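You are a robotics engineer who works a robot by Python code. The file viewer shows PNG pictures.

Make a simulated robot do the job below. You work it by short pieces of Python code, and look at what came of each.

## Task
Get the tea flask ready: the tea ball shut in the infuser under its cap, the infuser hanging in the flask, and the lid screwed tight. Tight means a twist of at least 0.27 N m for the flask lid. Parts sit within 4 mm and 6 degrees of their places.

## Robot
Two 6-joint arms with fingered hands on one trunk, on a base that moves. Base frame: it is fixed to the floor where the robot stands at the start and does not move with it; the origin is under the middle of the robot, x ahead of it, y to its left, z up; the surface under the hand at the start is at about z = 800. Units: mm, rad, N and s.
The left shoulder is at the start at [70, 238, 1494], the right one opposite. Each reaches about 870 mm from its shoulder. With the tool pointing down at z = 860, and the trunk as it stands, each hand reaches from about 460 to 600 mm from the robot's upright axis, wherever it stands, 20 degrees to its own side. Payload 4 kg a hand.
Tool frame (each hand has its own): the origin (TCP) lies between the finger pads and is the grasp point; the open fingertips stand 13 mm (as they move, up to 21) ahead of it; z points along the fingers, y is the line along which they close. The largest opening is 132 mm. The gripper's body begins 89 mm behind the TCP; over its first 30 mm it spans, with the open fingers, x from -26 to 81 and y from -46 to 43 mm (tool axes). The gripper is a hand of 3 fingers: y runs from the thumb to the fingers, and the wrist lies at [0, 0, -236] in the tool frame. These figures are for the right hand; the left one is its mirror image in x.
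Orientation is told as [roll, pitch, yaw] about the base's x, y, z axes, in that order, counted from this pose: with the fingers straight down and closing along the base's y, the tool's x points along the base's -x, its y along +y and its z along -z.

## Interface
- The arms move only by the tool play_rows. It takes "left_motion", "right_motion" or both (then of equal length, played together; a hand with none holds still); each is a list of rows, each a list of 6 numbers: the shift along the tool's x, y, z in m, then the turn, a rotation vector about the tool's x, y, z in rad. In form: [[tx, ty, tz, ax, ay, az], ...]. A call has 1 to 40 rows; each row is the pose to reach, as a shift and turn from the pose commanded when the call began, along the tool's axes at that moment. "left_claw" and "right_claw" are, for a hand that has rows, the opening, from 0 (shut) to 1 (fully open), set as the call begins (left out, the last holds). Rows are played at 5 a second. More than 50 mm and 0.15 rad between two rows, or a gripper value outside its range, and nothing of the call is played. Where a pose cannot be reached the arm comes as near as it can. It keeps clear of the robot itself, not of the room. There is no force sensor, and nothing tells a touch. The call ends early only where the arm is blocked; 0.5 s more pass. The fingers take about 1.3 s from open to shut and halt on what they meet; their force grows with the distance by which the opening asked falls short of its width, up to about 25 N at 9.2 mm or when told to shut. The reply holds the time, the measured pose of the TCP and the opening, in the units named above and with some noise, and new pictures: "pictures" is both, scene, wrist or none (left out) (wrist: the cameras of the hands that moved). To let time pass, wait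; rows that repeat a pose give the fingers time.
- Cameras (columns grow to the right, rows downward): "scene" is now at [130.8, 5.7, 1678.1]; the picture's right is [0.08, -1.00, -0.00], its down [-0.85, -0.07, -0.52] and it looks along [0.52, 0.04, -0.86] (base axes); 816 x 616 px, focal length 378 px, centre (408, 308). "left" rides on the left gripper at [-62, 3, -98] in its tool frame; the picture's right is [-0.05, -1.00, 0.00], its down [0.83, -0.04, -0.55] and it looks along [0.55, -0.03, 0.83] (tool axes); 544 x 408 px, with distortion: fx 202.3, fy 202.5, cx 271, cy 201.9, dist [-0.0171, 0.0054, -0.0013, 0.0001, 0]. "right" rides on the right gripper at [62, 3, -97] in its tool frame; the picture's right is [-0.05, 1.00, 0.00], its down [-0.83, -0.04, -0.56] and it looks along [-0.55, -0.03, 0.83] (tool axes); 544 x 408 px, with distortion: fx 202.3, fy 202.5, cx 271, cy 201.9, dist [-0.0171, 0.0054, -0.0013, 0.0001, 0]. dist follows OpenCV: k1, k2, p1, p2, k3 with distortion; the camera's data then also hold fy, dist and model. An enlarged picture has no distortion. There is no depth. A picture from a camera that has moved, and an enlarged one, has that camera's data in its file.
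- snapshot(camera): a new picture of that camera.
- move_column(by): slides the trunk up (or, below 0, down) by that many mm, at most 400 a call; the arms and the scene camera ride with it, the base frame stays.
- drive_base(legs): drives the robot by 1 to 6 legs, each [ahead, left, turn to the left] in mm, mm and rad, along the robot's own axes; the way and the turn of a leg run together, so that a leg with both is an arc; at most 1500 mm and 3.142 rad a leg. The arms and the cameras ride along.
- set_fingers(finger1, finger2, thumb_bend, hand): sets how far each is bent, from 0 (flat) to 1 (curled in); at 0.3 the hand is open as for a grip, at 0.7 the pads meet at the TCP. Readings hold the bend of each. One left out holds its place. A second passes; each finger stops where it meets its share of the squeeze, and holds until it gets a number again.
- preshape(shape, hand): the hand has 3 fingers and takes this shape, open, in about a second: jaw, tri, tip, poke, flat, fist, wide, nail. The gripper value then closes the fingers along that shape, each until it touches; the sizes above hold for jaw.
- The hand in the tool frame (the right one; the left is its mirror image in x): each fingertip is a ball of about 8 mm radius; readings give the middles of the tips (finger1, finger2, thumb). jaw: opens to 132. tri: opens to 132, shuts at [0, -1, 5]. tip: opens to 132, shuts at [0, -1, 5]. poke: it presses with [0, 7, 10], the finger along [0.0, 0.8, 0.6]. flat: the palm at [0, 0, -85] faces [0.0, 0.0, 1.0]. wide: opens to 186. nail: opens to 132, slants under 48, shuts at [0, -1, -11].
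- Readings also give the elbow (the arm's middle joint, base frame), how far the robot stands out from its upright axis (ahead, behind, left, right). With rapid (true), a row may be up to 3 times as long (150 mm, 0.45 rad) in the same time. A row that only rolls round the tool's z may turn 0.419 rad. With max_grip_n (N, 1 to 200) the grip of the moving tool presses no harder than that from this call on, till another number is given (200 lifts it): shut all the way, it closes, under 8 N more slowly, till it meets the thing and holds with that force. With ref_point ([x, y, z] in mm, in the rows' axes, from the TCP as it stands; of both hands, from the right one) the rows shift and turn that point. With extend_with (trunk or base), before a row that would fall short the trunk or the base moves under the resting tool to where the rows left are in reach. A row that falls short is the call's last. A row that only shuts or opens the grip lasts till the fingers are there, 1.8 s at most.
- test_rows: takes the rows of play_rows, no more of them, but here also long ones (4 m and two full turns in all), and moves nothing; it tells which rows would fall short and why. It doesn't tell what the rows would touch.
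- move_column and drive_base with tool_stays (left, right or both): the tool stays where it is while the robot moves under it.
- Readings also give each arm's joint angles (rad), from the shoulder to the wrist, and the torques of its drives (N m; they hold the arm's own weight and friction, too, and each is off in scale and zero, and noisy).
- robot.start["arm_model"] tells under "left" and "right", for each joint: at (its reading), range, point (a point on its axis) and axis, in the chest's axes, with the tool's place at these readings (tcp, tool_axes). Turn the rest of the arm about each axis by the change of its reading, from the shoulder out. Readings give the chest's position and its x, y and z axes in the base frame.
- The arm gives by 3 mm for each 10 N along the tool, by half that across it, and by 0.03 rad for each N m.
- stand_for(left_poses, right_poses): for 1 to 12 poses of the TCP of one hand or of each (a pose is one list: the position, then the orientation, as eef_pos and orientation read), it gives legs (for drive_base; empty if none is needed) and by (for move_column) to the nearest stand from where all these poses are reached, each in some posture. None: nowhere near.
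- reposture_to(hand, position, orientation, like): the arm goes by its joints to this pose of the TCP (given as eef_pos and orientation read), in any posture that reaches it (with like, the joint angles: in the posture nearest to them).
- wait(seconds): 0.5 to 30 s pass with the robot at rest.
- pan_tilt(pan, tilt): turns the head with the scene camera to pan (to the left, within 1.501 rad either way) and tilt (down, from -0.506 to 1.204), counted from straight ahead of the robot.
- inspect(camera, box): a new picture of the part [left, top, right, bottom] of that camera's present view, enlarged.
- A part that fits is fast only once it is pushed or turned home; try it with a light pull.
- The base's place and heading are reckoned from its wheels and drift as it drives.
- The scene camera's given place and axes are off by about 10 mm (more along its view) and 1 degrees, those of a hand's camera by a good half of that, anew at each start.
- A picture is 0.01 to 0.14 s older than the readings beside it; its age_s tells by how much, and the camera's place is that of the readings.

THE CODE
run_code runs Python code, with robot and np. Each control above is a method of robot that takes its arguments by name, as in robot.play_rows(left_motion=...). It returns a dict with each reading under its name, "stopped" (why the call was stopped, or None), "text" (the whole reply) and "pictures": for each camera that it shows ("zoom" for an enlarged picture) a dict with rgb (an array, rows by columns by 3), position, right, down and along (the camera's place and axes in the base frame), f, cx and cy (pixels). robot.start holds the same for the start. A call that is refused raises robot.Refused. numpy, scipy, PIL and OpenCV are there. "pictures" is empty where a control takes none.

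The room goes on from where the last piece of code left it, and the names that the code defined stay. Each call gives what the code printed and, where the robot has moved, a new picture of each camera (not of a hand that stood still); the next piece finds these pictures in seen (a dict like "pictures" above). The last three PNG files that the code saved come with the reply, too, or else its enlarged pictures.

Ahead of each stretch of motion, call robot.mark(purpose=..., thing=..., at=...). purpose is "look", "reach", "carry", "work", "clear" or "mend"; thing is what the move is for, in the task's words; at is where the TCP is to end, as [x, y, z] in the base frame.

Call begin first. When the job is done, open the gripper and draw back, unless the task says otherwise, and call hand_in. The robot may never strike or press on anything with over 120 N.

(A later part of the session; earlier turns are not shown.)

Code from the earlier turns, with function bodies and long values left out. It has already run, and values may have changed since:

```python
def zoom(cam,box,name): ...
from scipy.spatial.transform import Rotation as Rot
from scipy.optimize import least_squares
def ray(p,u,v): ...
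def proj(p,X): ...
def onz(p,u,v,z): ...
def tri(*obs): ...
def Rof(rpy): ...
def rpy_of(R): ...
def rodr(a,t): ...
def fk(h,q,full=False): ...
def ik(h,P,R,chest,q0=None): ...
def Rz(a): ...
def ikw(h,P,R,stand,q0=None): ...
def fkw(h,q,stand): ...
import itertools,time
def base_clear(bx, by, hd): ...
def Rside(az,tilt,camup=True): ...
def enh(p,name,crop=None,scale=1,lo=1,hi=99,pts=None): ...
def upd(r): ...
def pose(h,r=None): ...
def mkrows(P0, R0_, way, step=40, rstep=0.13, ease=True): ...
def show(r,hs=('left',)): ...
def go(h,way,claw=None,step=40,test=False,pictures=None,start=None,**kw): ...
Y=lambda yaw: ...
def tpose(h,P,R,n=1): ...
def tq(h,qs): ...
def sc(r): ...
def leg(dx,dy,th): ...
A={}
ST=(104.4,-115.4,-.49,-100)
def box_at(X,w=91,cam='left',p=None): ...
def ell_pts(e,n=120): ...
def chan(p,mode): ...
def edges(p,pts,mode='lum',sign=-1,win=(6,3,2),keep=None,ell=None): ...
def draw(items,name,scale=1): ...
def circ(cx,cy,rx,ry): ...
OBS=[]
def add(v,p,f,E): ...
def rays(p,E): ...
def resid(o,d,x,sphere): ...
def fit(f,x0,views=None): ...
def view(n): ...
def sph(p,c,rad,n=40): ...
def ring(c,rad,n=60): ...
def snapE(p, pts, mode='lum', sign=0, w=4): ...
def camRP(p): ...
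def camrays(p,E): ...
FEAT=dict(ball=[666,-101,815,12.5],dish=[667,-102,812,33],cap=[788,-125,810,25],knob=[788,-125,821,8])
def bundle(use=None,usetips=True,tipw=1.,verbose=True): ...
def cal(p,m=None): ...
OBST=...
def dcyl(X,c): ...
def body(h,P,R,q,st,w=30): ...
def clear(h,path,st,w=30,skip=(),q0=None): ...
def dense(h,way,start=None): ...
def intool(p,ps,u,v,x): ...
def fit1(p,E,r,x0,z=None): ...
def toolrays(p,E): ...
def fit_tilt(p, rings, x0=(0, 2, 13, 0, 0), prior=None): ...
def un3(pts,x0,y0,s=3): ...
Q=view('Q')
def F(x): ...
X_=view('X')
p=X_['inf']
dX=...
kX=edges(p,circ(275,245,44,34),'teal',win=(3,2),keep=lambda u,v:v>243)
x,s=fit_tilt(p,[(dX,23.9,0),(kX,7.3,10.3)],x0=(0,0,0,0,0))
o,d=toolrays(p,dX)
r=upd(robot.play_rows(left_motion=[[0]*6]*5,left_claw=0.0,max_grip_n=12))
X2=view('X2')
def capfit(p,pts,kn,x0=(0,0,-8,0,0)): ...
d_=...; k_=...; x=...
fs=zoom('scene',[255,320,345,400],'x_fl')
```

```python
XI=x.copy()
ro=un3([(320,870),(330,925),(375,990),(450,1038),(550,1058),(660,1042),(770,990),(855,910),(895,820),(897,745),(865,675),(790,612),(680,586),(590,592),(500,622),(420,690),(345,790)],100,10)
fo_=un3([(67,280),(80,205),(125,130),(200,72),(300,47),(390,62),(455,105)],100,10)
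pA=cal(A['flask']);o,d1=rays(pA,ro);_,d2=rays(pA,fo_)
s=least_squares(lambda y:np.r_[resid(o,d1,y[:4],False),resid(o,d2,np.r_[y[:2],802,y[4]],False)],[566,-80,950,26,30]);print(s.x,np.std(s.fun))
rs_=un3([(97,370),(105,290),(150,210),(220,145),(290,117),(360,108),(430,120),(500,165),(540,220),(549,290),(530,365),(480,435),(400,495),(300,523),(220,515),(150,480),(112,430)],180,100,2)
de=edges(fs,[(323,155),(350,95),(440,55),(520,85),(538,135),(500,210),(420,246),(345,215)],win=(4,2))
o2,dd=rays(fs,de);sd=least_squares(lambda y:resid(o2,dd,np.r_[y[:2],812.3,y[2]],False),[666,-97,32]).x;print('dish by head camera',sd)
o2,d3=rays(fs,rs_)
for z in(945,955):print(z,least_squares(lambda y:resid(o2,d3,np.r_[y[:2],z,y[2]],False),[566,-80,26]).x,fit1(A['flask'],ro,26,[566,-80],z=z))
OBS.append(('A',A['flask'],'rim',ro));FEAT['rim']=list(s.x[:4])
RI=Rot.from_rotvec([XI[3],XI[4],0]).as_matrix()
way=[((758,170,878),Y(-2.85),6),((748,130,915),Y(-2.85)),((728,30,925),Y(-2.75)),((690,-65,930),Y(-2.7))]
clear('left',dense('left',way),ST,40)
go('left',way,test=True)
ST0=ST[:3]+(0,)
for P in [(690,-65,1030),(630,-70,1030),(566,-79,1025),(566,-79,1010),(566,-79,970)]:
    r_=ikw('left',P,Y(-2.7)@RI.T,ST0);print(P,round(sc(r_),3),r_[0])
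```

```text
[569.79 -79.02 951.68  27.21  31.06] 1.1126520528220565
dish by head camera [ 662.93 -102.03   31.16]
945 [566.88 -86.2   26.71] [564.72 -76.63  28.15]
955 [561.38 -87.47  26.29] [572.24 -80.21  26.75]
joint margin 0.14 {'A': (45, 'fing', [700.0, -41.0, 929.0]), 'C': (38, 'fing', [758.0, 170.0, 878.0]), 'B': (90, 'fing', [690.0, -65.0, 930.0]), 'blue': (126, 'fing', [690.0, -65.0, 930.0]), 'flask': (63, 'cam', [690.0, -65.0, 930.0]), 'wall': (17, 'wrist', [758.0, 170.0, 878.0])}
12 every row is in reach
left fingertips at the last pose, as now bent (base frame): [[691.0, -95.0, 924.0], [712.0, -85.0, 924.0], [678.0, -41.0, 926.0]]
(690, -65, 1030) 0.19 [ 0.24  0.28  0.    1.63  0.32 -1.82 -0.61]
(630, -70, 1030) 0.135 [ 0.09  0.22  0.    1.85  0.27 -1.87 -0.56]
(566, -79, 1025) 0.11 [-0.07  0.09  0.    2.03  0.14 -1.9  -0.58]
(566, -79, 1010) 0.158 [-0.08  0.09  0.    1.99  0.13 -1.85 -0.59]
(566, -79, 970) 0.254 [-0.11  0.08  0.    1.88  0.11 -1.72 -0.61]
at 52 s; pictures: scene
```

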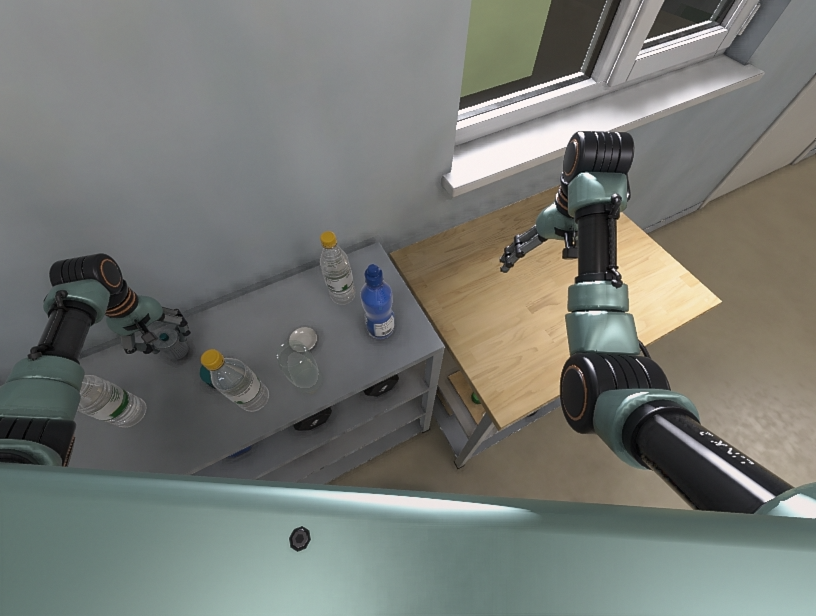

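```python
robot.mark(purpose='carry',thing='infuser',at=[570,-79,968])
r=upd(robot.move_column(by=100));show(r);print(r['left_fingertips'])
OBST['flask']=[(570,-79,800,953,31)]
way=[((735,70,1000),Y(-2.8)),((695,-40,1020),Y(-2.7)@RI.T),((635,-70,1020),Y(-2.6)@RI.T)]
clear('left',dense('left',way+[((570,-79,1015),Y(-2.3)@RI.T),((570,-79,968),Y(-2.3)@RI.T)]),ST0,40,skip=('flask',))
r=go('left',way,test=True);assert r['text'].startswith('every')
r=go('left',way);print(r['left_fingertips'])
A2=view('A2');A2['fl']=zoom('left',box_at((570,-79,930),130,p=cal(A2['full'])),'a2_fl')
A2['inf']=zoom('left',[175,115,375,266],'a2_inf')
enh(A2['fl'],'e1',None,2,2,98)
```

```text
t 54.2 stopped None
left [758.8, 168.6, 958.4] [-0.001, 0.0, -2.85] w 39.1 q [0.237, 0.707, 0.0, 1.093, 0.688, -1.436, -1.094] tq [11.78, 9.88, -0.33, 3.89, 0.01, -0.01, 0.02]
base [99.7, -115.9, -0.493] chest [104.0, -112.9, 1491.4]
[[-11.7, 27.1, 5.1], [11.8, 26.7, 5.3], [-0.2, -27.0, 2.6]]
joint margin 0.15 {'A': (37, 'fing', [613.0, -73.0, 1018.0]), 'C': (66, 'fing', [753.0, 144.0, 969.0]), 'B': (137, 'fing', [695.0, -40.0, 1020.0]), 'blue': (125, 'fing', [570.0, -79.0, 968.0]), 'wall': (24, 'wrist', [753.0, 144.0, 969.0])}
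8 every row is in reach
left fingertips at the last pose, as now bent (base frame): [[638.0, -98.0, 1016.0], [659.0, -86.0, 1017.0], [621.0, -46.0, 1015.0]]
t 56.9 stopped None
left [633.8, -69.0, 1021.6] [0.062, 0.008, -2.604] w 39.0 q [0.084, 0.211, 0.0, 1.826, 0.244, -1.841, -0.482] tq [10.94, 3.07, -0.13, 4.43, 0.08, 0.2, 0.01]
base [99.7, -115.9, -0.493] chest [103.6, -113.5, 1491.1]
[[-11.7, 27.1, 5.1], [11.8, 26.7, 5.3], [-0.2, -27.0, 2.6]]
a2_fl 833.3 68.1 792.2 (410, 544, 3)
a2_inf 546.3 261.0 235.3 (410, 544, 3)
at 57 s; pictures: scene, right, left, a2_fl.png, a2_inf.png, e1.png
```

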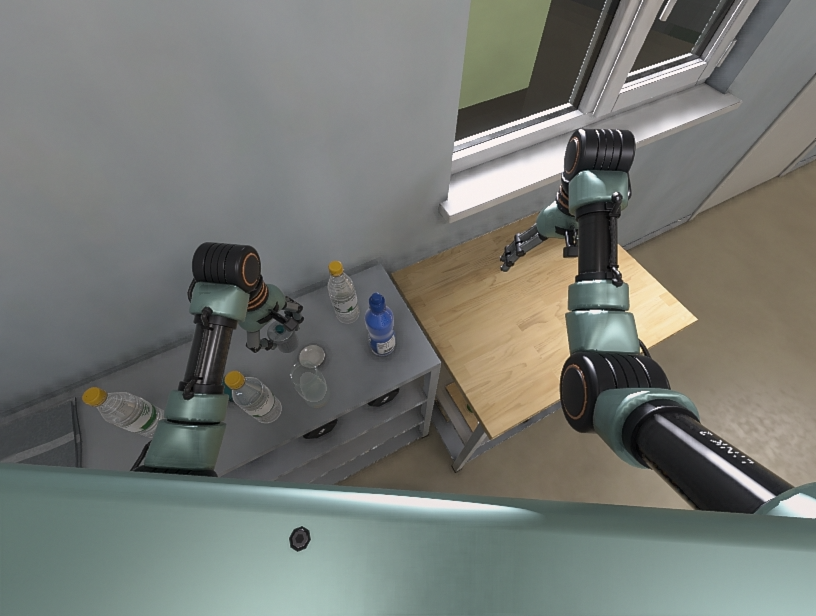

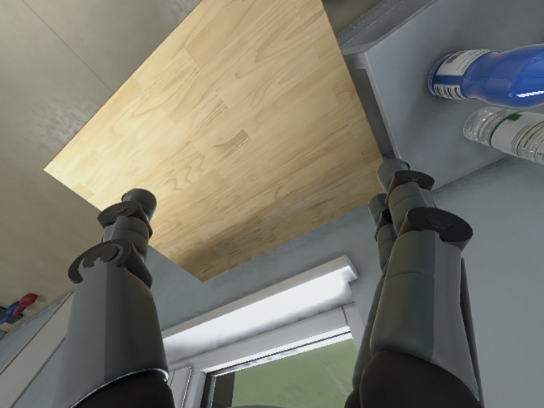

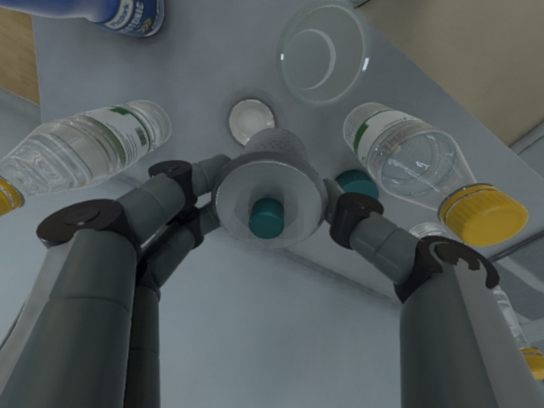

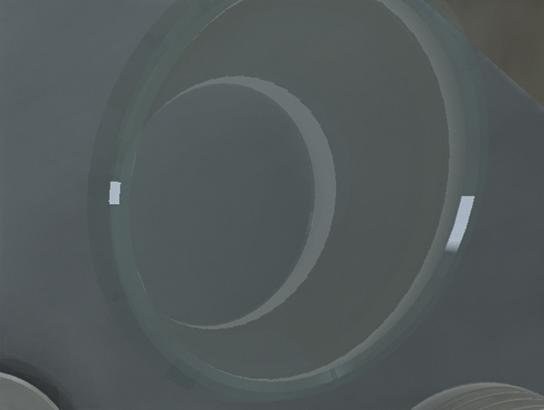

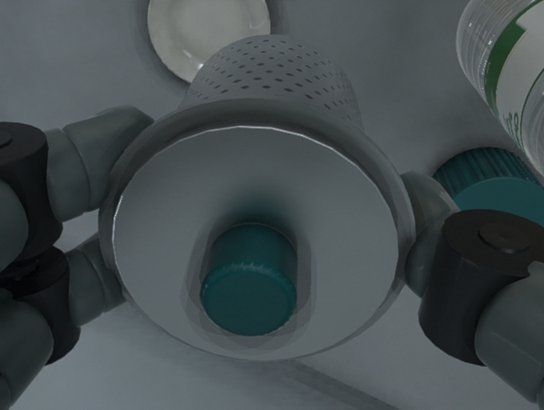

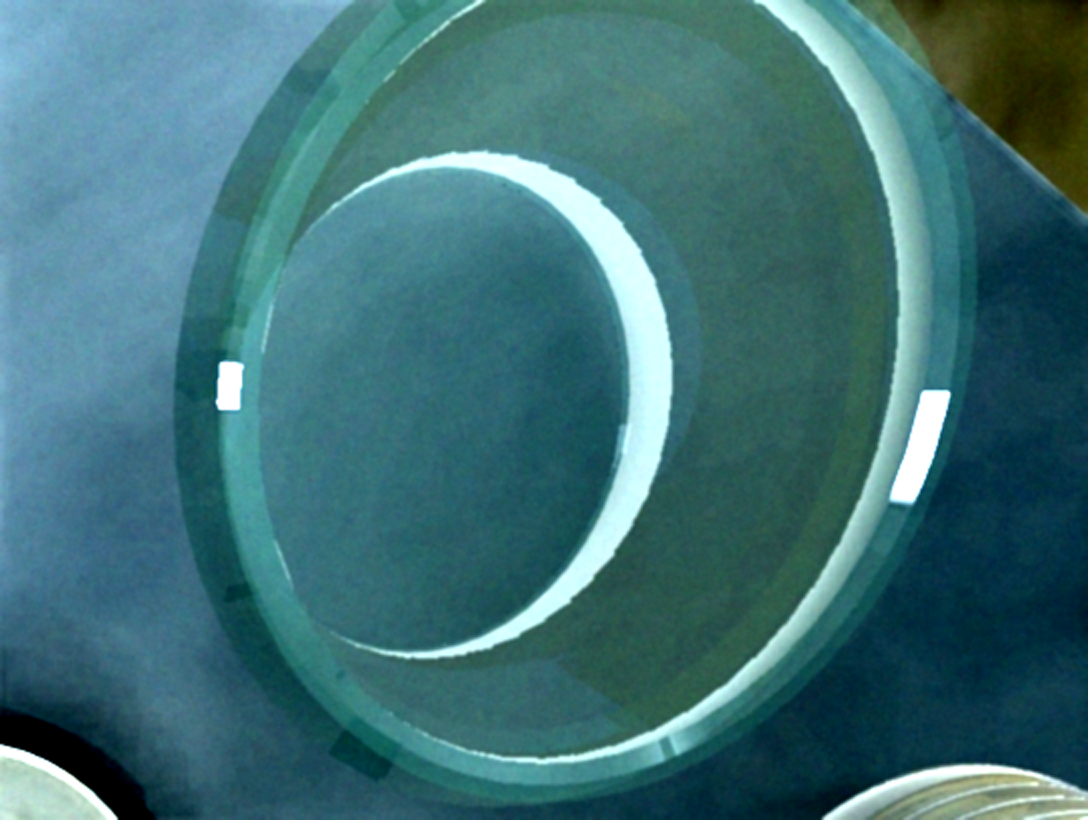

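```python
r2=un3([(218,385),(232,280),(275,165),(335,75),(228,500),(270,625),(340,715),(430,768),(540,786),(660,762),(770,695),(850,608),(915,503),(950,392),(960,280),(945,165),(905,70)],0,0,2)
OBS.append(('A2',A2['fl'],'rim',r2))
m,fe,vv=bundle(use=['ball','dish','cap','knob','infin','lid','rim'])
RIM=fe['rim'].copy();FEAT['rim']=list(RIM)
print(fit1(A2['fl'],r2,RIM[3],RIM,z=RIM[2]))
p=cal(A2['fl']);print('inner r',[np.linalg.norm(onz(p,u/2,v/2,RIM[2])[:2]-RIM[:2]) for u,v in[(243,385),(920,392),(892,500),(540,764)]])
enh(A2['fl'],'e1',None,2,2,98,pts=proj(p,ring(RIM,RIM[3],90)))
x,d_,k_=capfit(A2['inf'],[(116,222),(138,172),(185,138),(245,127),(310,137),(365,170),(395,218),(397,262),(372,312),(320,350),(255,360),(190,345),(140,310),(116,262)],(249,300,48,35))
# bottom of the infuser in the tool frame, from its silhouette
b_=snapE(A2['inf'],[(196,78),(222,48),(268,35),(315,46),(347,76)],w=3)
o,d=toolrays(A2['inf'],b_);s=least_squares(lambda y:resid(o,d,np.r_[y[:2],47.5,y[2]],False),[0,0,21]);print('bottom',s.x,'predicted',x[:3]+Rot.from_rotvec([x[3],x[4],0]).as_matrix()@[0,0,59])
```

```text
mount [-1.32  0.24 14.57  0.3   1.69  2.76] sd [0.43 0.63 1.14 2.33 2.43 2.39] in tool [ 8.35  0.92 11.99] tipr 8.23 cost 78.3
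  ball [666.33 -97.79 818.1   11.55] sd [0.42 0.52 1.49 0.07]
  cap [ 781.72 -118.67  808.57   23.94] sd [0.49 0.46 1.5  0.11]
  dish [666.11 -97.21 812.44  31.74] sd [0.42 0.51 1.51 0.15]
  infin [761.02 215.56 857.44  20.45] sd [0.72 0.65 1.48 0.15]
  knob [ 781.59 -118.66  819.18    7.31] sd [0.48 0.45 1.46 0.07]
  lid [756.66  87.04 837.15  31.49] sd [0.48 0.56 1.34 0.17]
  rim [569.15 -79.4  949.78  27.16] sd [0.88 0.55 1.52 0.23]
  view A [-0.08 -0.39 -0.46 -0.89 -1.11  0.61]
  view A2 [-0.09  0.15  1.18  0.5   0.37 -0.02]
  view B [ 0.03  0.26  0.85  1.28 -0.31  0.4 ]
  view C [ 0.71  0.48 -1.45  0.67  0.24 -1.35]
  view D [-0.06  0.05 -0.07  0.02  0.3   0.05]
  view G [ 0.12  0.08 -0.06  0.13 -0.32  0.16]
  view I [-0.28 -0.2  -0.18 -0.38  0.62 -0.02]
  view J [-0.08 -0.52  0.25 -0.56  0.04 -0.31]
[569.5  -79.72  26.88]
inner r [np.float64(25.546247533209318), np.float64(24.570039313568987), np.float64(25.10643190342936), np.float64(25.11727388431955)]
cap in tool [ -0.38   2.59 -11.68] tilt [ 3.82 -0.42] 1.15
bottom [-0.45 -0.98 22.42] predicted [-0.81 -1.34 47.19]
at 57 s; pictures: e1.png
```

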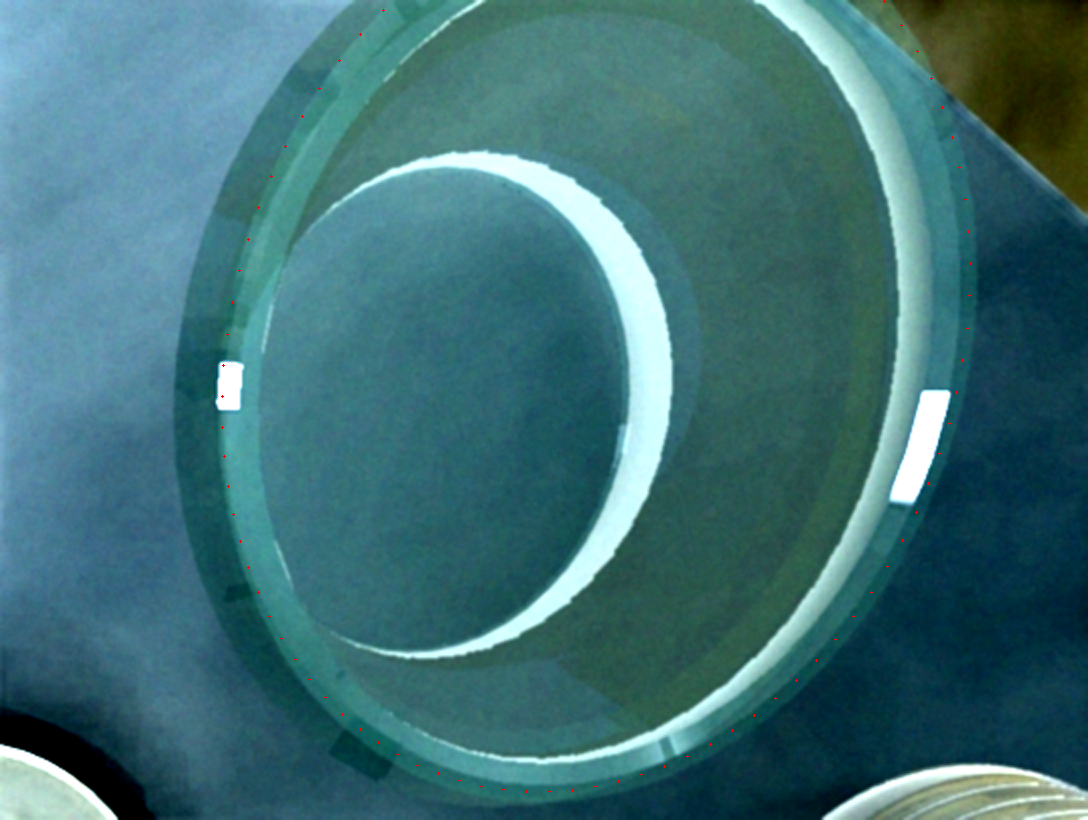

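```python
CT=x[:3].copy();RI=Rot.from_rotvec([x[3],x[4],0]).as_matrix()
Rh=Y(-2.2)@RI.T;FL=np.array([569.4,-79.6,0])
T=FL+[0,0,1019]-Rh@CT;print(T)
way=[(T+[8,1,5],Y(-2.25)@RI.T,25),(T,Rh,10)]
r=go('left',way,test=True);assert r['text'].startswith('every')
r=go('left',way)
B2=view('B2');B2['inf']=zoom('left',[195,95,355,215],'b2_inf')
B2['sc']=zoom('scene',[245,315,355,405],'b2_sc')
p=cal(B2['inf']);enh(p,'e1',(60,0,480,280),2.5,2,98,pts=proj(p,ring(np.r_[FL[:2],949.8],27,90)))
P,R=B2['pose'];print('cap',P+R@CT,'bottom',P+R@(CT+RI@[0,0,61]))
```

```text
[ 568.21  -78.16 1007.18]
4 every row is in reach
left fingertips at the last pose, as now bent (base frame): [[584.0, -104.0, 1002.0], [598.0, -84.0, 1002.0], [547.0, -62.0, 1000.0]]
t 58.2 stopped None
left [568.9, -76.8, 1007.1] [0.067, 0.006, -2.192] w 39.1 q [-0.093, 0.063, 0.0, 1.995, 0.068, -1.834, -0.105] tq [8.26, 1.13, -0.22, 4.66, 0.05, 0.05, -0.06]
base [99.7, -115.9, -0.493] chest [103.7, -113.4, 1491.1]
b2_inf 684.6 258.2 363.7 (410, 544, 3)
b2_sc 2587.4 1147.2 -47.9 (616, 816, 3)
cap [ 570.11  -78.22 1018.92] bottom [570.07 -78.29 957.92]
at 58 s; pictures: scene, left, b2_inf.png, b2_sc.png, e1.png
```

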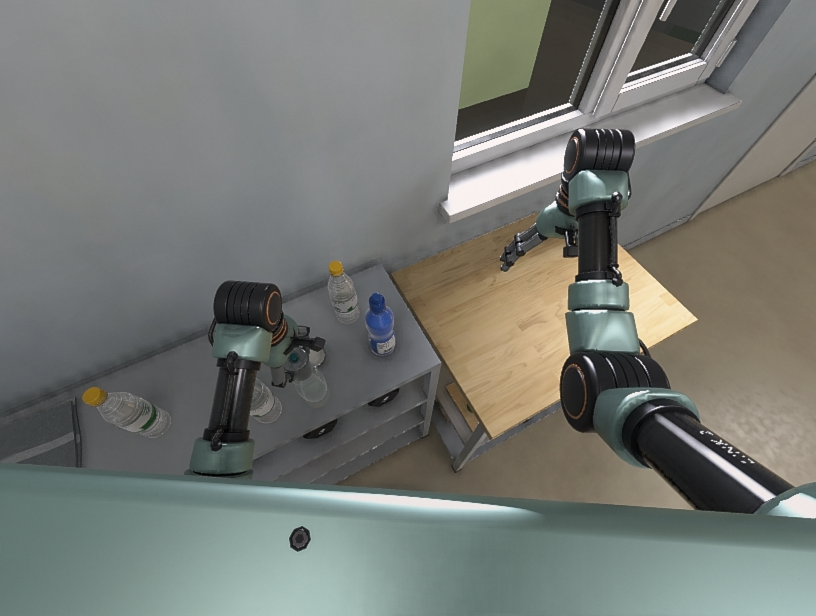

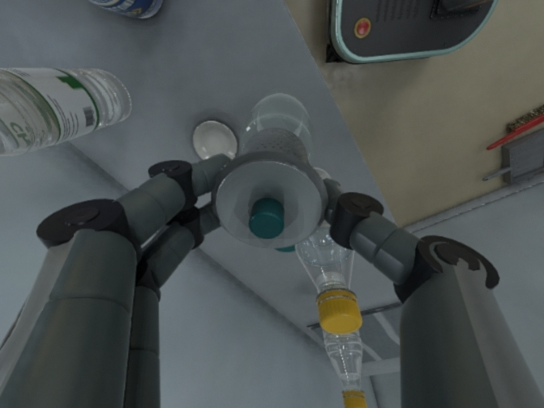

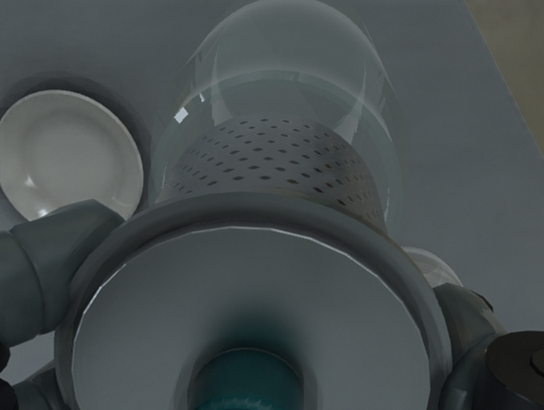

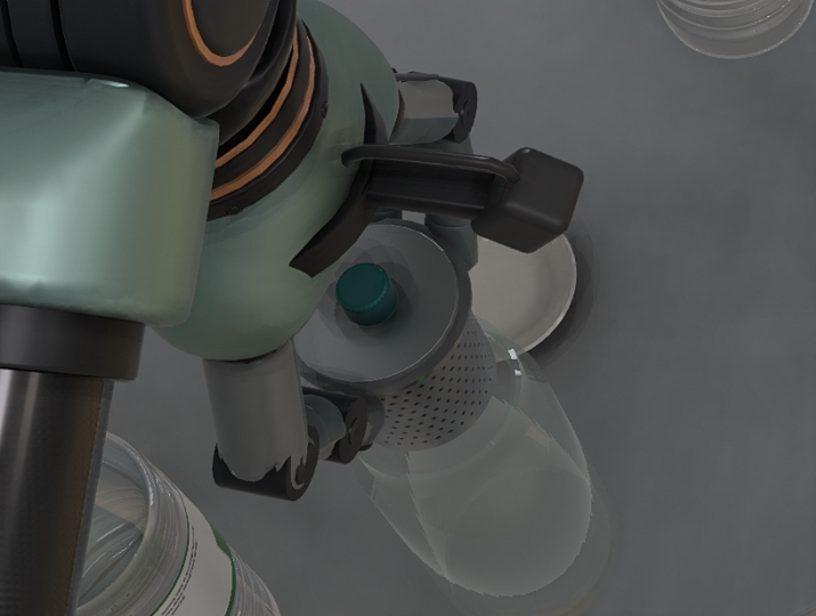

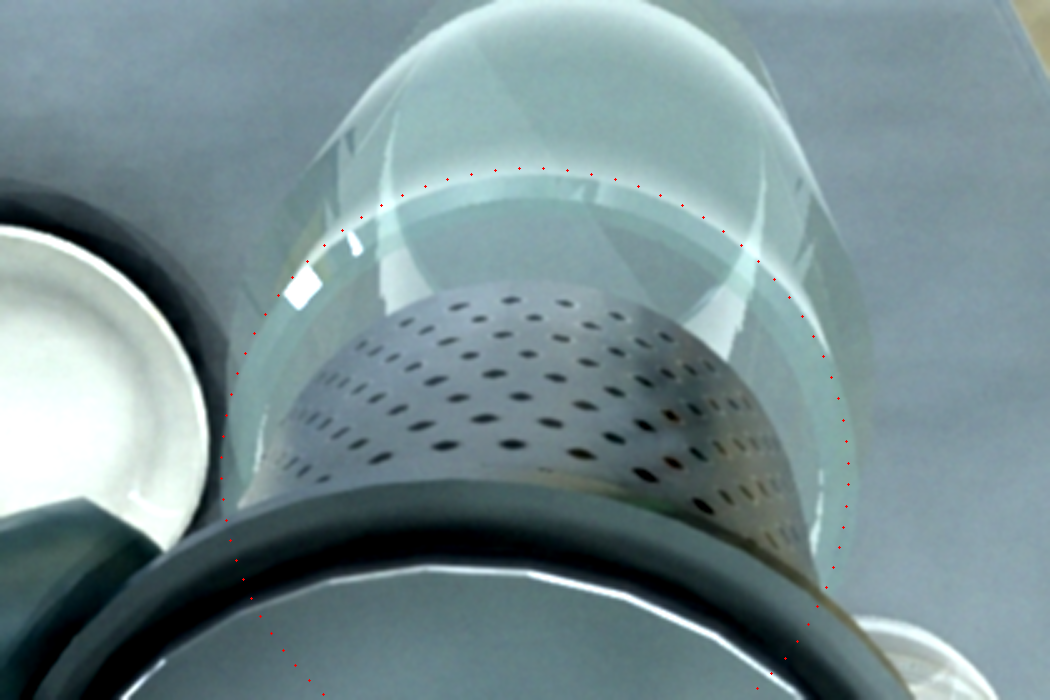

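```python
P,R=pose('left');T=P+[-.8,-.7,0]
r=go('left',[(np.r_[T[:2],992],R,4),(np.r_[T[:2],972],R,7),(np.r_[T[:2],966],R,3)])
C2=view('C2');C2['inf']=zoom('left',[175,105,375,256],'c2_inf')
C2['sc']=zoom('scene',[245,315,355,405],'c2_sc')
P,R=C2['pose'];print('cap',P+R@CT,'bottom',P+R@(CT+RI@[0,0,61]))
```

```text
t 60.3 stopped None
left [567.5, -79.0, 964.6] [0.065, 0.004, -2.193] w 39.1 q [-0.113, 0.049, 0.0, 1.88, 0.052, -1.696, -0.119] tq [7.0, 0.79, -0.24, 4.91, -0.03, 0.2, -0.02]
base [99.7, -115.9, -0.493] chest [103.7, -113.5, 1491.1]
c2_inf 546.3 261.1 262.4 (410, 544, 3)
c2_sc 2587.4 1147.2 -47.9 (616, 816, 3)
cap [568.74 -80.41 976.42] bottom [568.54 -80.52 915.42]
at 60 s; pictures: scene, left, c2_inf.png, c2_sc.png
```

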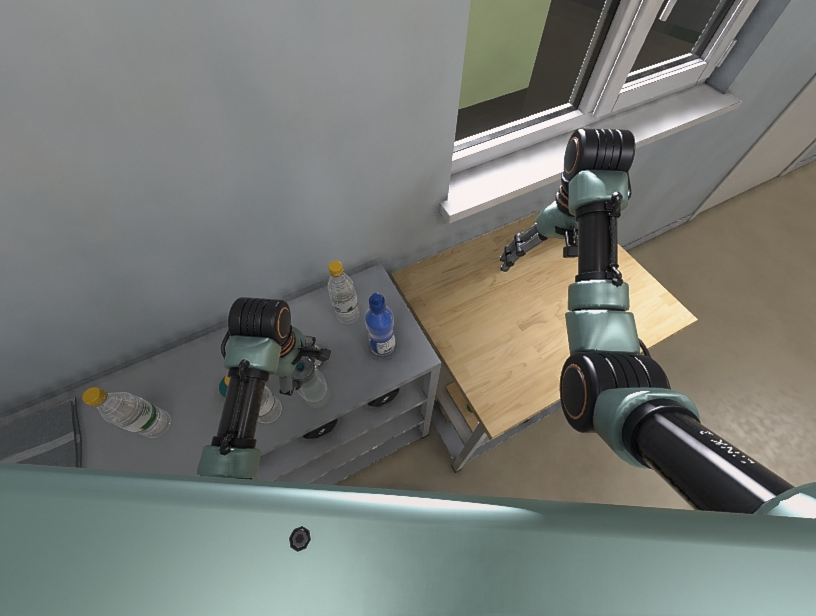

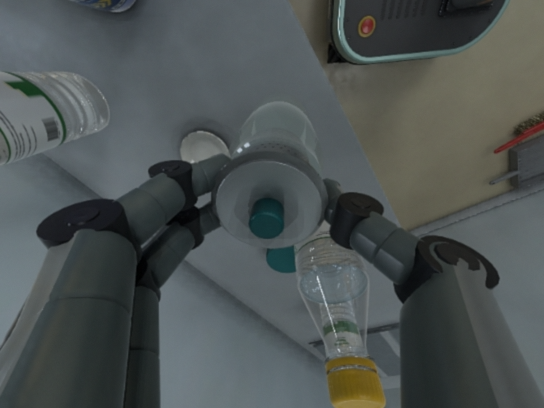

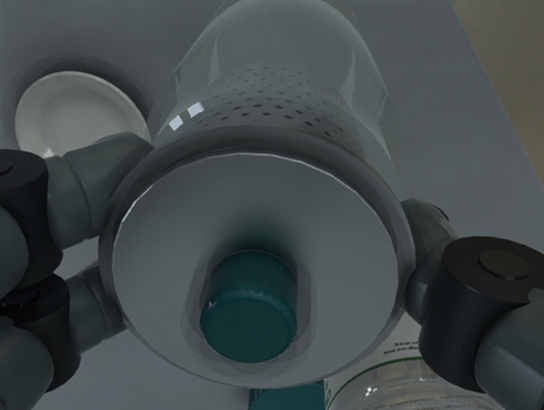

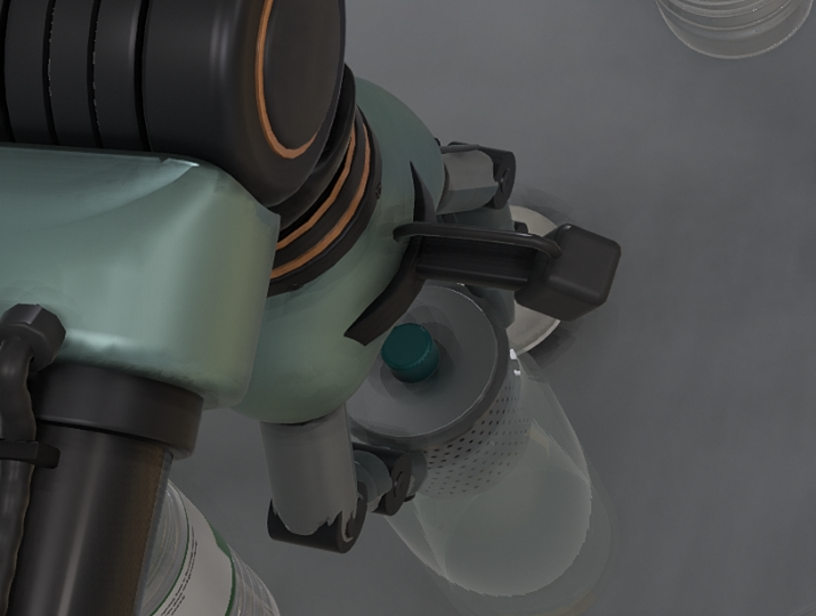

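```python
robot.mark(purpose='clear',thing='infuser',at=[570,-79,1000])
r=upd(robot.play_rows(left_motion=[[0]*6]*2,left_claw=49/132));show(r);print(r['left_fingertips'])
r=upd(robot.play_rows(left_motion=[[0]*6]*3,left_claw=76/132,max_grip_n=200));show(r);print(r['left_fingertips'])
D2=view('D2');D2['inf']=zoom('left',[195,105,355,226],'d2_inf')
D2['sc']=zoom('scene',[245,315,355,405],'d2_sc')
```

```text
t 61.5 stopped None
left [567.6, -78.9, 964.7] [0.065, 0.004, -2.193] w 47.3 q [-0.113, 0.049, 0.0, 1.88, 0.052, -1.696, -0.119] tq [7.61, 1.04, -0.27, 5.03, -0.03, 0.12, -0.01]
base [99.7, -115.9, -0.493] chest [103.7, -113.5, 1491.1]
[[-12.0, 30.6, 4.9], [11.7, 32.4, 5.2], [0.2, -31.9, 3.4]]
t 62.7 stopped None
left [567.6, -79.0, 964.9] [0.067, 0.004, -2.193] w 74.2 q [-0.113, 0.049, 0.0, 1.88, 0.052, -1.696, -0.119] tq [7.14, 0.74, -0.11, 4.88, -0.03, 0.1, 0.02]
base [99.7, -115.9, -0.493] chest [103.7, -113.5, 1491.1]
[[-12.1, 46.6, 4.3], [11.8, 45.1, 5.1], [-0.1, -47.1, 4.3]]
d2_inf 683.1 258.4 327.8 (410, 544, 3)
d2_sc 2587.4 1147.2 -47.9 (616, 816, 3)
at 63 s; pictures: scene, left, d2_inf.png, d2_sc.png
```

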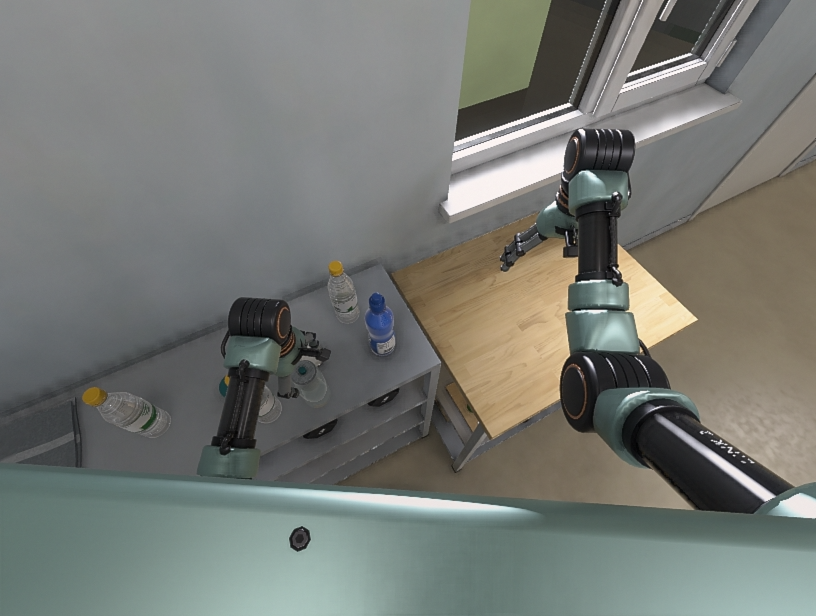

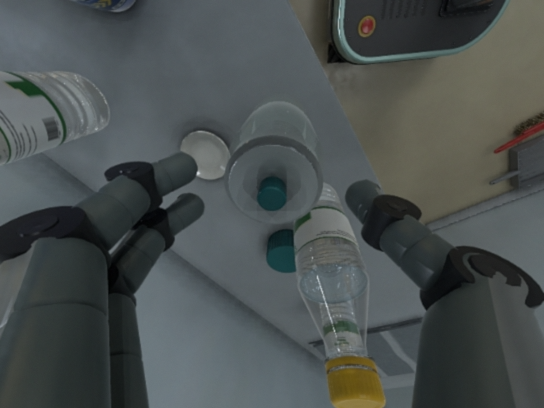

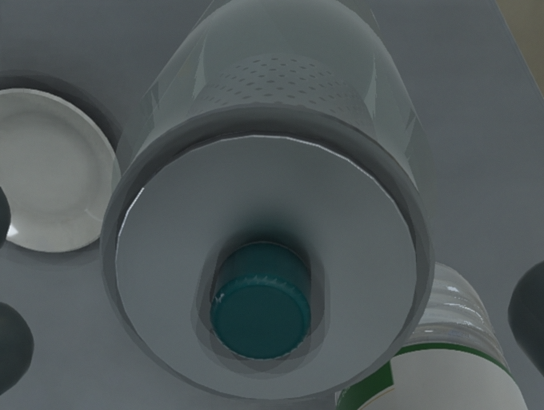

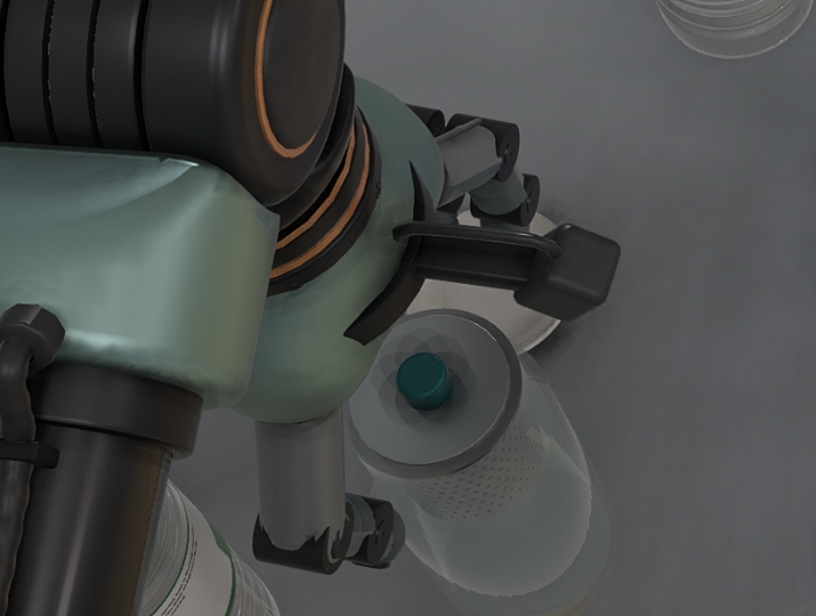

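```python
x,d_,k_=capfit(D2['inf'],[(117,255),(135,197),(180,156),(255,135),(325,148),(385,188),(414,245),(411,305),(385,352),(335,390),(265,398),(195,382),(140,335),(118,285)],(260,317,50,41),x0=(0,0,10,0,0))
P,R=D2['pose'];print('cap',P+R@x[:3],'axis',-(R@Rot.from_rotvec([x[3],x[4],0]).as_matrix())[:,2],fit1(D2['inf'],d_,23.9,[570,-79,953]))
D2['lid']=zoom('left',[240,210,330,290],'d2_lid')
print(onz(cal(D2['full']),288,258,837),onz(cal(A2['full']),354,195,837))
```

```text
cap in tool [-0.32  0.36  8.76] tilt [ 3.71 -0.27] 1.03
cap [568.2  -79.79 956.18] axis [-0.  0.  1.] [568.55 -78.81 954.16]
d2_lid 1029.8 200.1 -41.3 (410, 544, 3)
[656.57  90.52 837.  ] [660.54  85.6  837.  ]
at 63 s; pictures: d2_lid.png
```

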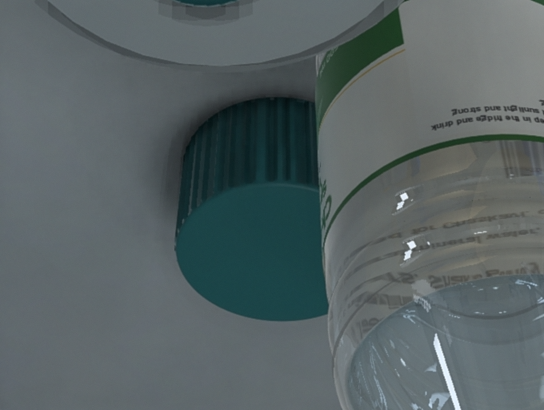

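```python
res=[]
for X,Yr,dz in itertools.product([610,625,640],[95,110,125],[-110,-135,-160,-185]):
    st=(0,0,0,dz)
    ls=[sc(ikw('left',(X,Yr,z),Y(0),st)) for z in(950,1000,1025)]
    if min(ls[:2])<0.02: continue
    hb=max((sc(ikw('right',(X,Yr,z),Rside(az,tl,False),st,[.5,-.2,0,.5,1.3,-1,2.4])),az,tl,z) for az in(1.1,1.2,1.3,1.4) for tl,z in((.3,885),(.45,875)))
    print(X,Yr,dz,np.round(ls,3).tolist(),np.round(hb,3).tolist())
a2=cal(A2['full']);print('bottle A cap',tri((a2,490,217),(cal(B2['full']),341,321),(cal(A['full']),288,303)), 'foot',onz(a2,372,130,801))
```

```text
610 110 -110 [0.038, 0.031, 0.031] [-0.012, 1.1, 0.3, 885.0]
610 110 -135 [0.033, 0.031, 0.034] [0.033, 1.3, 0.45, 875.0]
610 110 -160 [0.031, 0.034, -0.249] [0.06, 1.4, 0.45, 875.0]
610 125 -110 [0.062, 0.057, 0.058] [0.039, 1.2, 0.45, 875.0]
610 125 -135 [0.058, 0.058, 0.025] [0.0, 1.3, 0.45, 875.0]
610 125 -160 [0.057, 0.025, -0.278] [0.017, 1.4, 0.45, 875.0]
625 95 -110 [0.052, 0.041, 0.04] [0.059, 1.1, 0.3, 885.0]
625 95 -135 [0.045, 0.04, 0.042] [0.067, 1.2, 0.3, 885.0]
625 95 -160 [0.041, 0.042, 0.039] [0.093, 1.3, 0.3, 885.0]
625 95 -185 [0.04, 0.039, -0.233] [0.132, 1.4, 0.3, 885.0]
625 110 -110 [0.072, 0.063, 0.063] [-0.221, 1.1, 0.3, 885.0]
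625 110 -135 [0.066, 0.063, 0.066] [0.066, 1.2, 0.3, 885.0]
625 110 -160 [0.063, 0.066, 0.025] [0.089, 1.3, 0.3, 885.0]
625 110 -185 [0.063, 0.025, -0.266] [0.031, 1.3, 0.3, 885.0]
625 125 -110 [0.094, 0.087, 0.088] [0.027, 1.1, 0.45, 875.0]
625 125 -135 [0.089, 0.088, 0.069] [-0.032, 1.1, 0.3, 885.0]
625 125 -160 [0.087, 0.069, 0.013] [0.019, 1.3, 0.45, 875.0]
640 95 -110 [0.089, 0.075, 0.071] [-0.219, 1.1, 0.45, 875.0]
640 95 -135 [0.081, 0.071, 0.07] [0.095, 1.2, 0.45, 875.0]
640 95 -160 [0.075, 0.07, 0.07] [0.121, 1.3, 0.45, 875.0]
640 95 -185 [0.071, 0.07, 0.04] [0.096, 1.3, 0.3, 885.0]
640 110 -110 [0.109, 0.097, 0.094] [-0.247, 1.1, 0.45, 875.0]
640 110 -135 [0.101, 0.094, 0.093] [0.031, 1.1, 0.3, 885.0]
640 110 -160 [0.097, 0.093, 0.077] [0.052, 1.2, 0.3, 885.0]
640 110 -185 [0.094, 0.077, 0.025] [0.085, 1.3, 0.3, 885.0]
640 125 -110 [0.128, 0.119, 0.119] [-0.279, 1.1, 0.45, 875.0]
640 125 -135 [0.122, 0.119, 0.118] [-0.209, 1.1, 0.3, 885.0]
640 125 -160 [0.119, 0.118, 0.065] [0.049, 1.2, 0.3, 885.0]
640 125 -185 [0.119, 0.065, 0.012] [0.092, 1.3, 0.3, 885.0]
bottle A cap (array([ 580.33,   38.51, 1013.02]), [2.9, 1.1, 2.2]) foot [579.24  49.87 801.  ]
at 63 s; pictures: none, as the robot has not moved
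```

```python
OBST['A']=[(580,41,800,950,32),(580,41,950,985,28),(580,41,985,1022,17)]
way=[((571,-80,995),Y(-2.1),20),((650,-75,1000),Y(-1.5)),((715,-10,985),Y(-.7)),((720,70,950),Y(.1)),((675,98,915),Y(.5)),((659,90,885),Y(.55),20)]
OBST['flask']=[(569,-79,800,957,31)]
clear('left',dense('left',way+[((657,89,826),Y(.55))]),ST0,85)
print(ikw('left',(657,89,826),Y(.55),ST0,[0,.5,0,1,.5,-1.4,2.4])[0],ikw('left',(569,-79,1025),Y(.7),ST0,[0,.1,0,2,.1,-1.9,2.7]))
go('left',way+[((657,89,826),Y(.55))],test=True)
ST2=(-68.6,-21.5,-.25,-160)
for dz in(0,-160):
    r_=ikw('left',(569,-79,1025),Y(.7),ST2[:3]+(dz,),[.8,-.2,0,.7,-.1,-1.7,2.7]);print(sc(r_),r_[0])
```

```text
joint margin 0.15 {'A': (14, 'hand', [657.0, 89.0, 826.0]), 'C': (63, 'fing', [675.0, 98.0, 915.0]), 'B': (137, 'fing', [650.0, -75.0, 1000.0]), 'blue': (128, 'cam', [634.0, -76.0, 999.0]), 'flask': (23, 'fing', [587.0, -79.0, 996.0]), 'wall': (41, 'cam', [720.0, 70.0, 950.0])}
[ 0.07  0.42  0.    1.09  0.45 -1.2   2.41] (array([-0.02,  0.06,  0.  ,  1.98,  0.06, -1.96,  2.79]), np.float64(4.970676282375588e-10), np.float64(0.04979226770555911))
29 every row is in reach
left fingertips at the last pose, as now bent (base frame): [[645.0, 134.0, 821.0], [625.0, 121.0, 821.0], [683.0, 49.0, 822.0]]
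0.0967048573983228 [ 0.88 -0.23  0.    0.59 -0.14 -1.49  2.71]
0.055948911720218764 [ 0.93 -0.27  0.    1.   -0.17 -1.95  2.67]
at 63 s; pictures: scene
```

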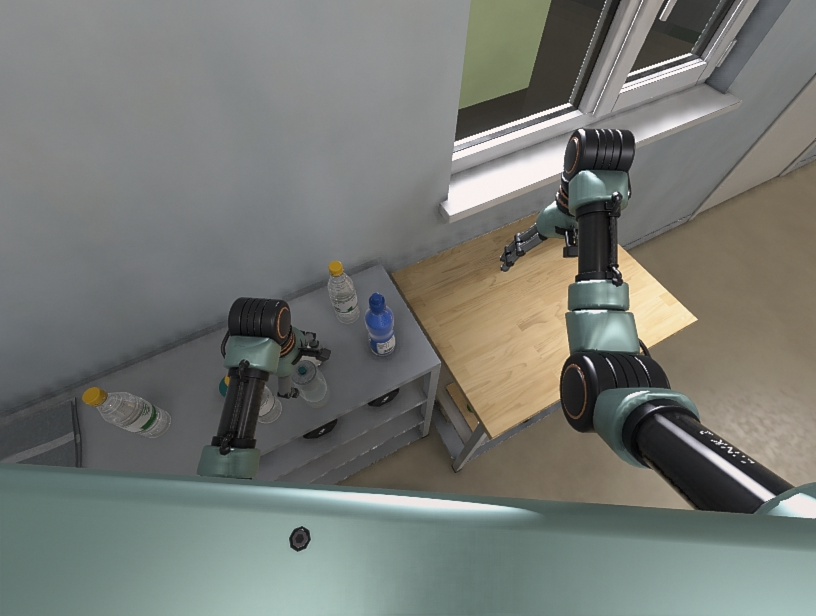

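```python
robot.mark(purpose='reach',thing='flask lid',at=[657,89,826])
r=go('left',way,claw=86/132);print(r['left_fingertips'])
E2=view('E2');E2['lid']=zoom('left',box_at((657,89,830),170,p=cal(E2['full'])),'e2_lid')
E2['sc']=zoom('scene',[170,320,330,440],'e2_sc')
```

```text
t 68.5 stopped None
left [660.5, 90.4, 885.2] [0.002, -0.006, 0.547] w 84.5 q [-0.017, 0.51, 0.0, 1.358, 0.517, -1.363, 2.503] tq [8.01, 6.89, -0.23, 4.21, -0.12, 0.1, -0.01]
base [99.7, -115.9, -0.493] chest [105.0, -112.8, 1490.8]
[[-11.1, 49.6, 4.5], [12.9, 50.6, 4.5], [0.1, -52.0, 3.9]]
e2_lid 644.2 271.9 332.1 (410, 544, 3)
e2_sc 1928.0 1213.8 -59.2 (616, 816, 3)
at 69 s; pictures: scene, left, e2_lid.png, e2_sc.png
```

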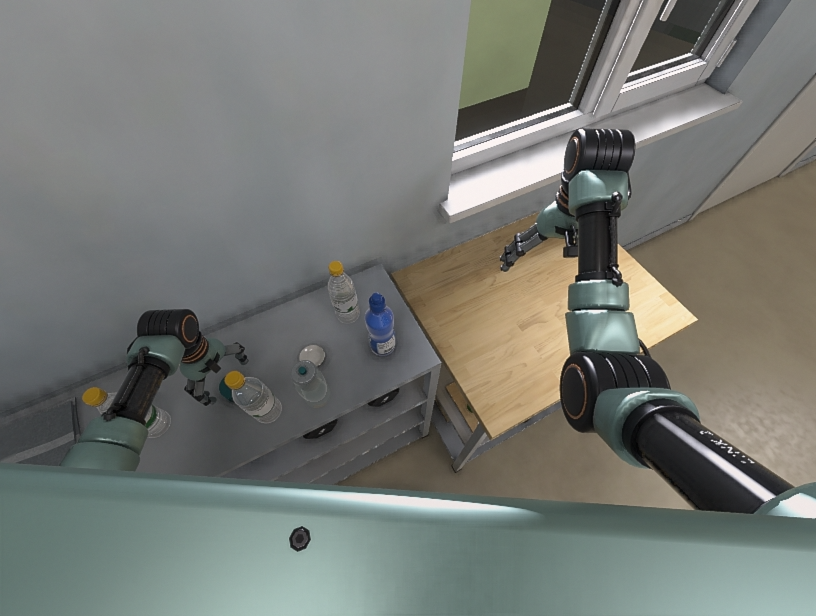

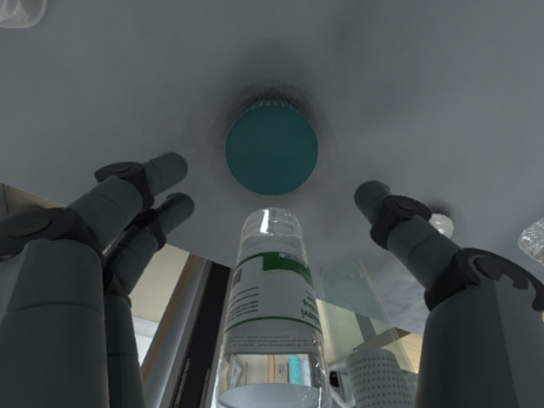

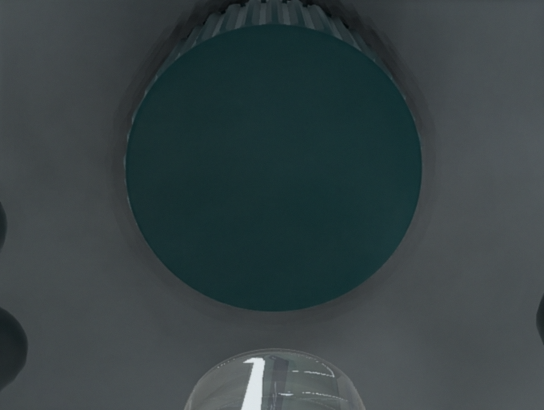

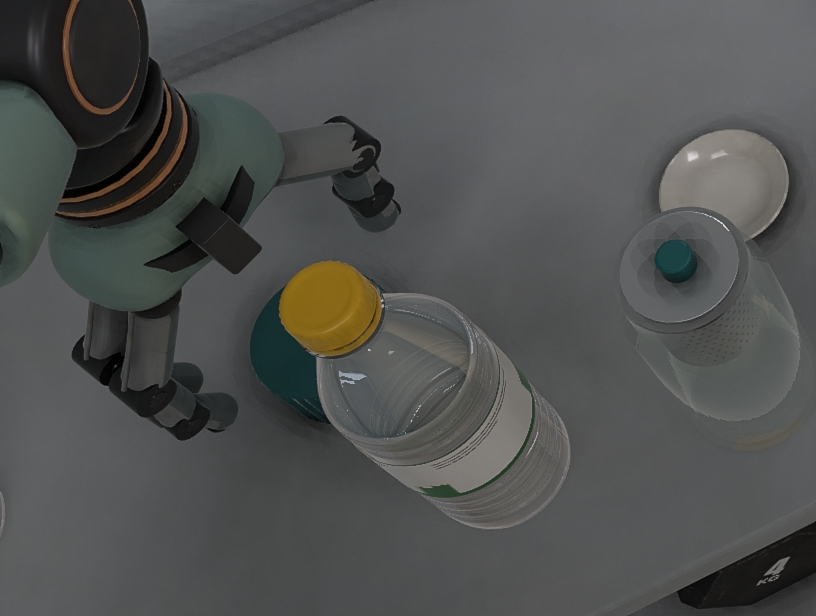

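```python
p=E2['lid'];e=edges(p,circ(274,167,148,144),'teal',win=(4,2),keep=lambda u,v:v>110)
c=fit1(p,e,31.49,[657,89,837]);print(c)
o,d=toolrays(p,e);ct=least_squares(lambda y:resid(o,d,np.r_[y,31.49],False),[0,0,48]).x;P,R=E2['pose'];print(ct,P+R@ct)
print('bottle foot gap',np.linalg.norm(onz(cal(E2['full']),270,208,801)[:2]-c[:2]))
LID=(c+P+R@ct)/2;R=Y(.55)
T=LID-R@[0,0.4,0];T[2]=826.5;print(T)
r=go('left',[(T+[0,0,25],R,18),(T,R,12)]);print(r['left_fingertips'])
F2=view('F2');F2['lid']=zoom('left',[160,110,385,280],'f2_lid')
e=edges(F2['lid'],[(proj(cal(F2['lid']),q)[0]) for q in ring(c,31.49,10)],'teal',win=(10,4,2),keep=lambda u,v:v>150)
o,d=toolrays(F2['lid'],e);ct=least_squares(lambda y:resid(o,d,np.r_[y,31.49],False),[0,0,-10]).x;print('lid in tool',ct)
```

```text
[663.1   93.51 836.72]
[-4.29  1.1  46.26] [663.78  93.79 838.97]
bottle foot gap 68.55424314891269
[663.65  93.31 826.5 ]
t 69.9 stopped None
left [664.7, 92.5, 826.6] [-0.003, 0.006, 0.545] w 84.5 q [0.08, 0.433, 0.0, 1.068, 0.471, -1.196, 2.386] tq [9.2, 6.47, -0.14, 4.13, -0.13, 0.08, 0.02]
base [99.7, -115.9, -0.493] chest [105.4, -112.6, 1490.7]
[[-11.1, 49.6, 4.5], [12.9, 50.6, 4.5], [0.1, -52.0, 3.9]]
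f2_lid 484.6 268.4 220.9 (410, 544, 3)
lid in tool [ -0.22   1.12 -12.02]
at 70 s; pictures: scene, left, f2_lid.png
```

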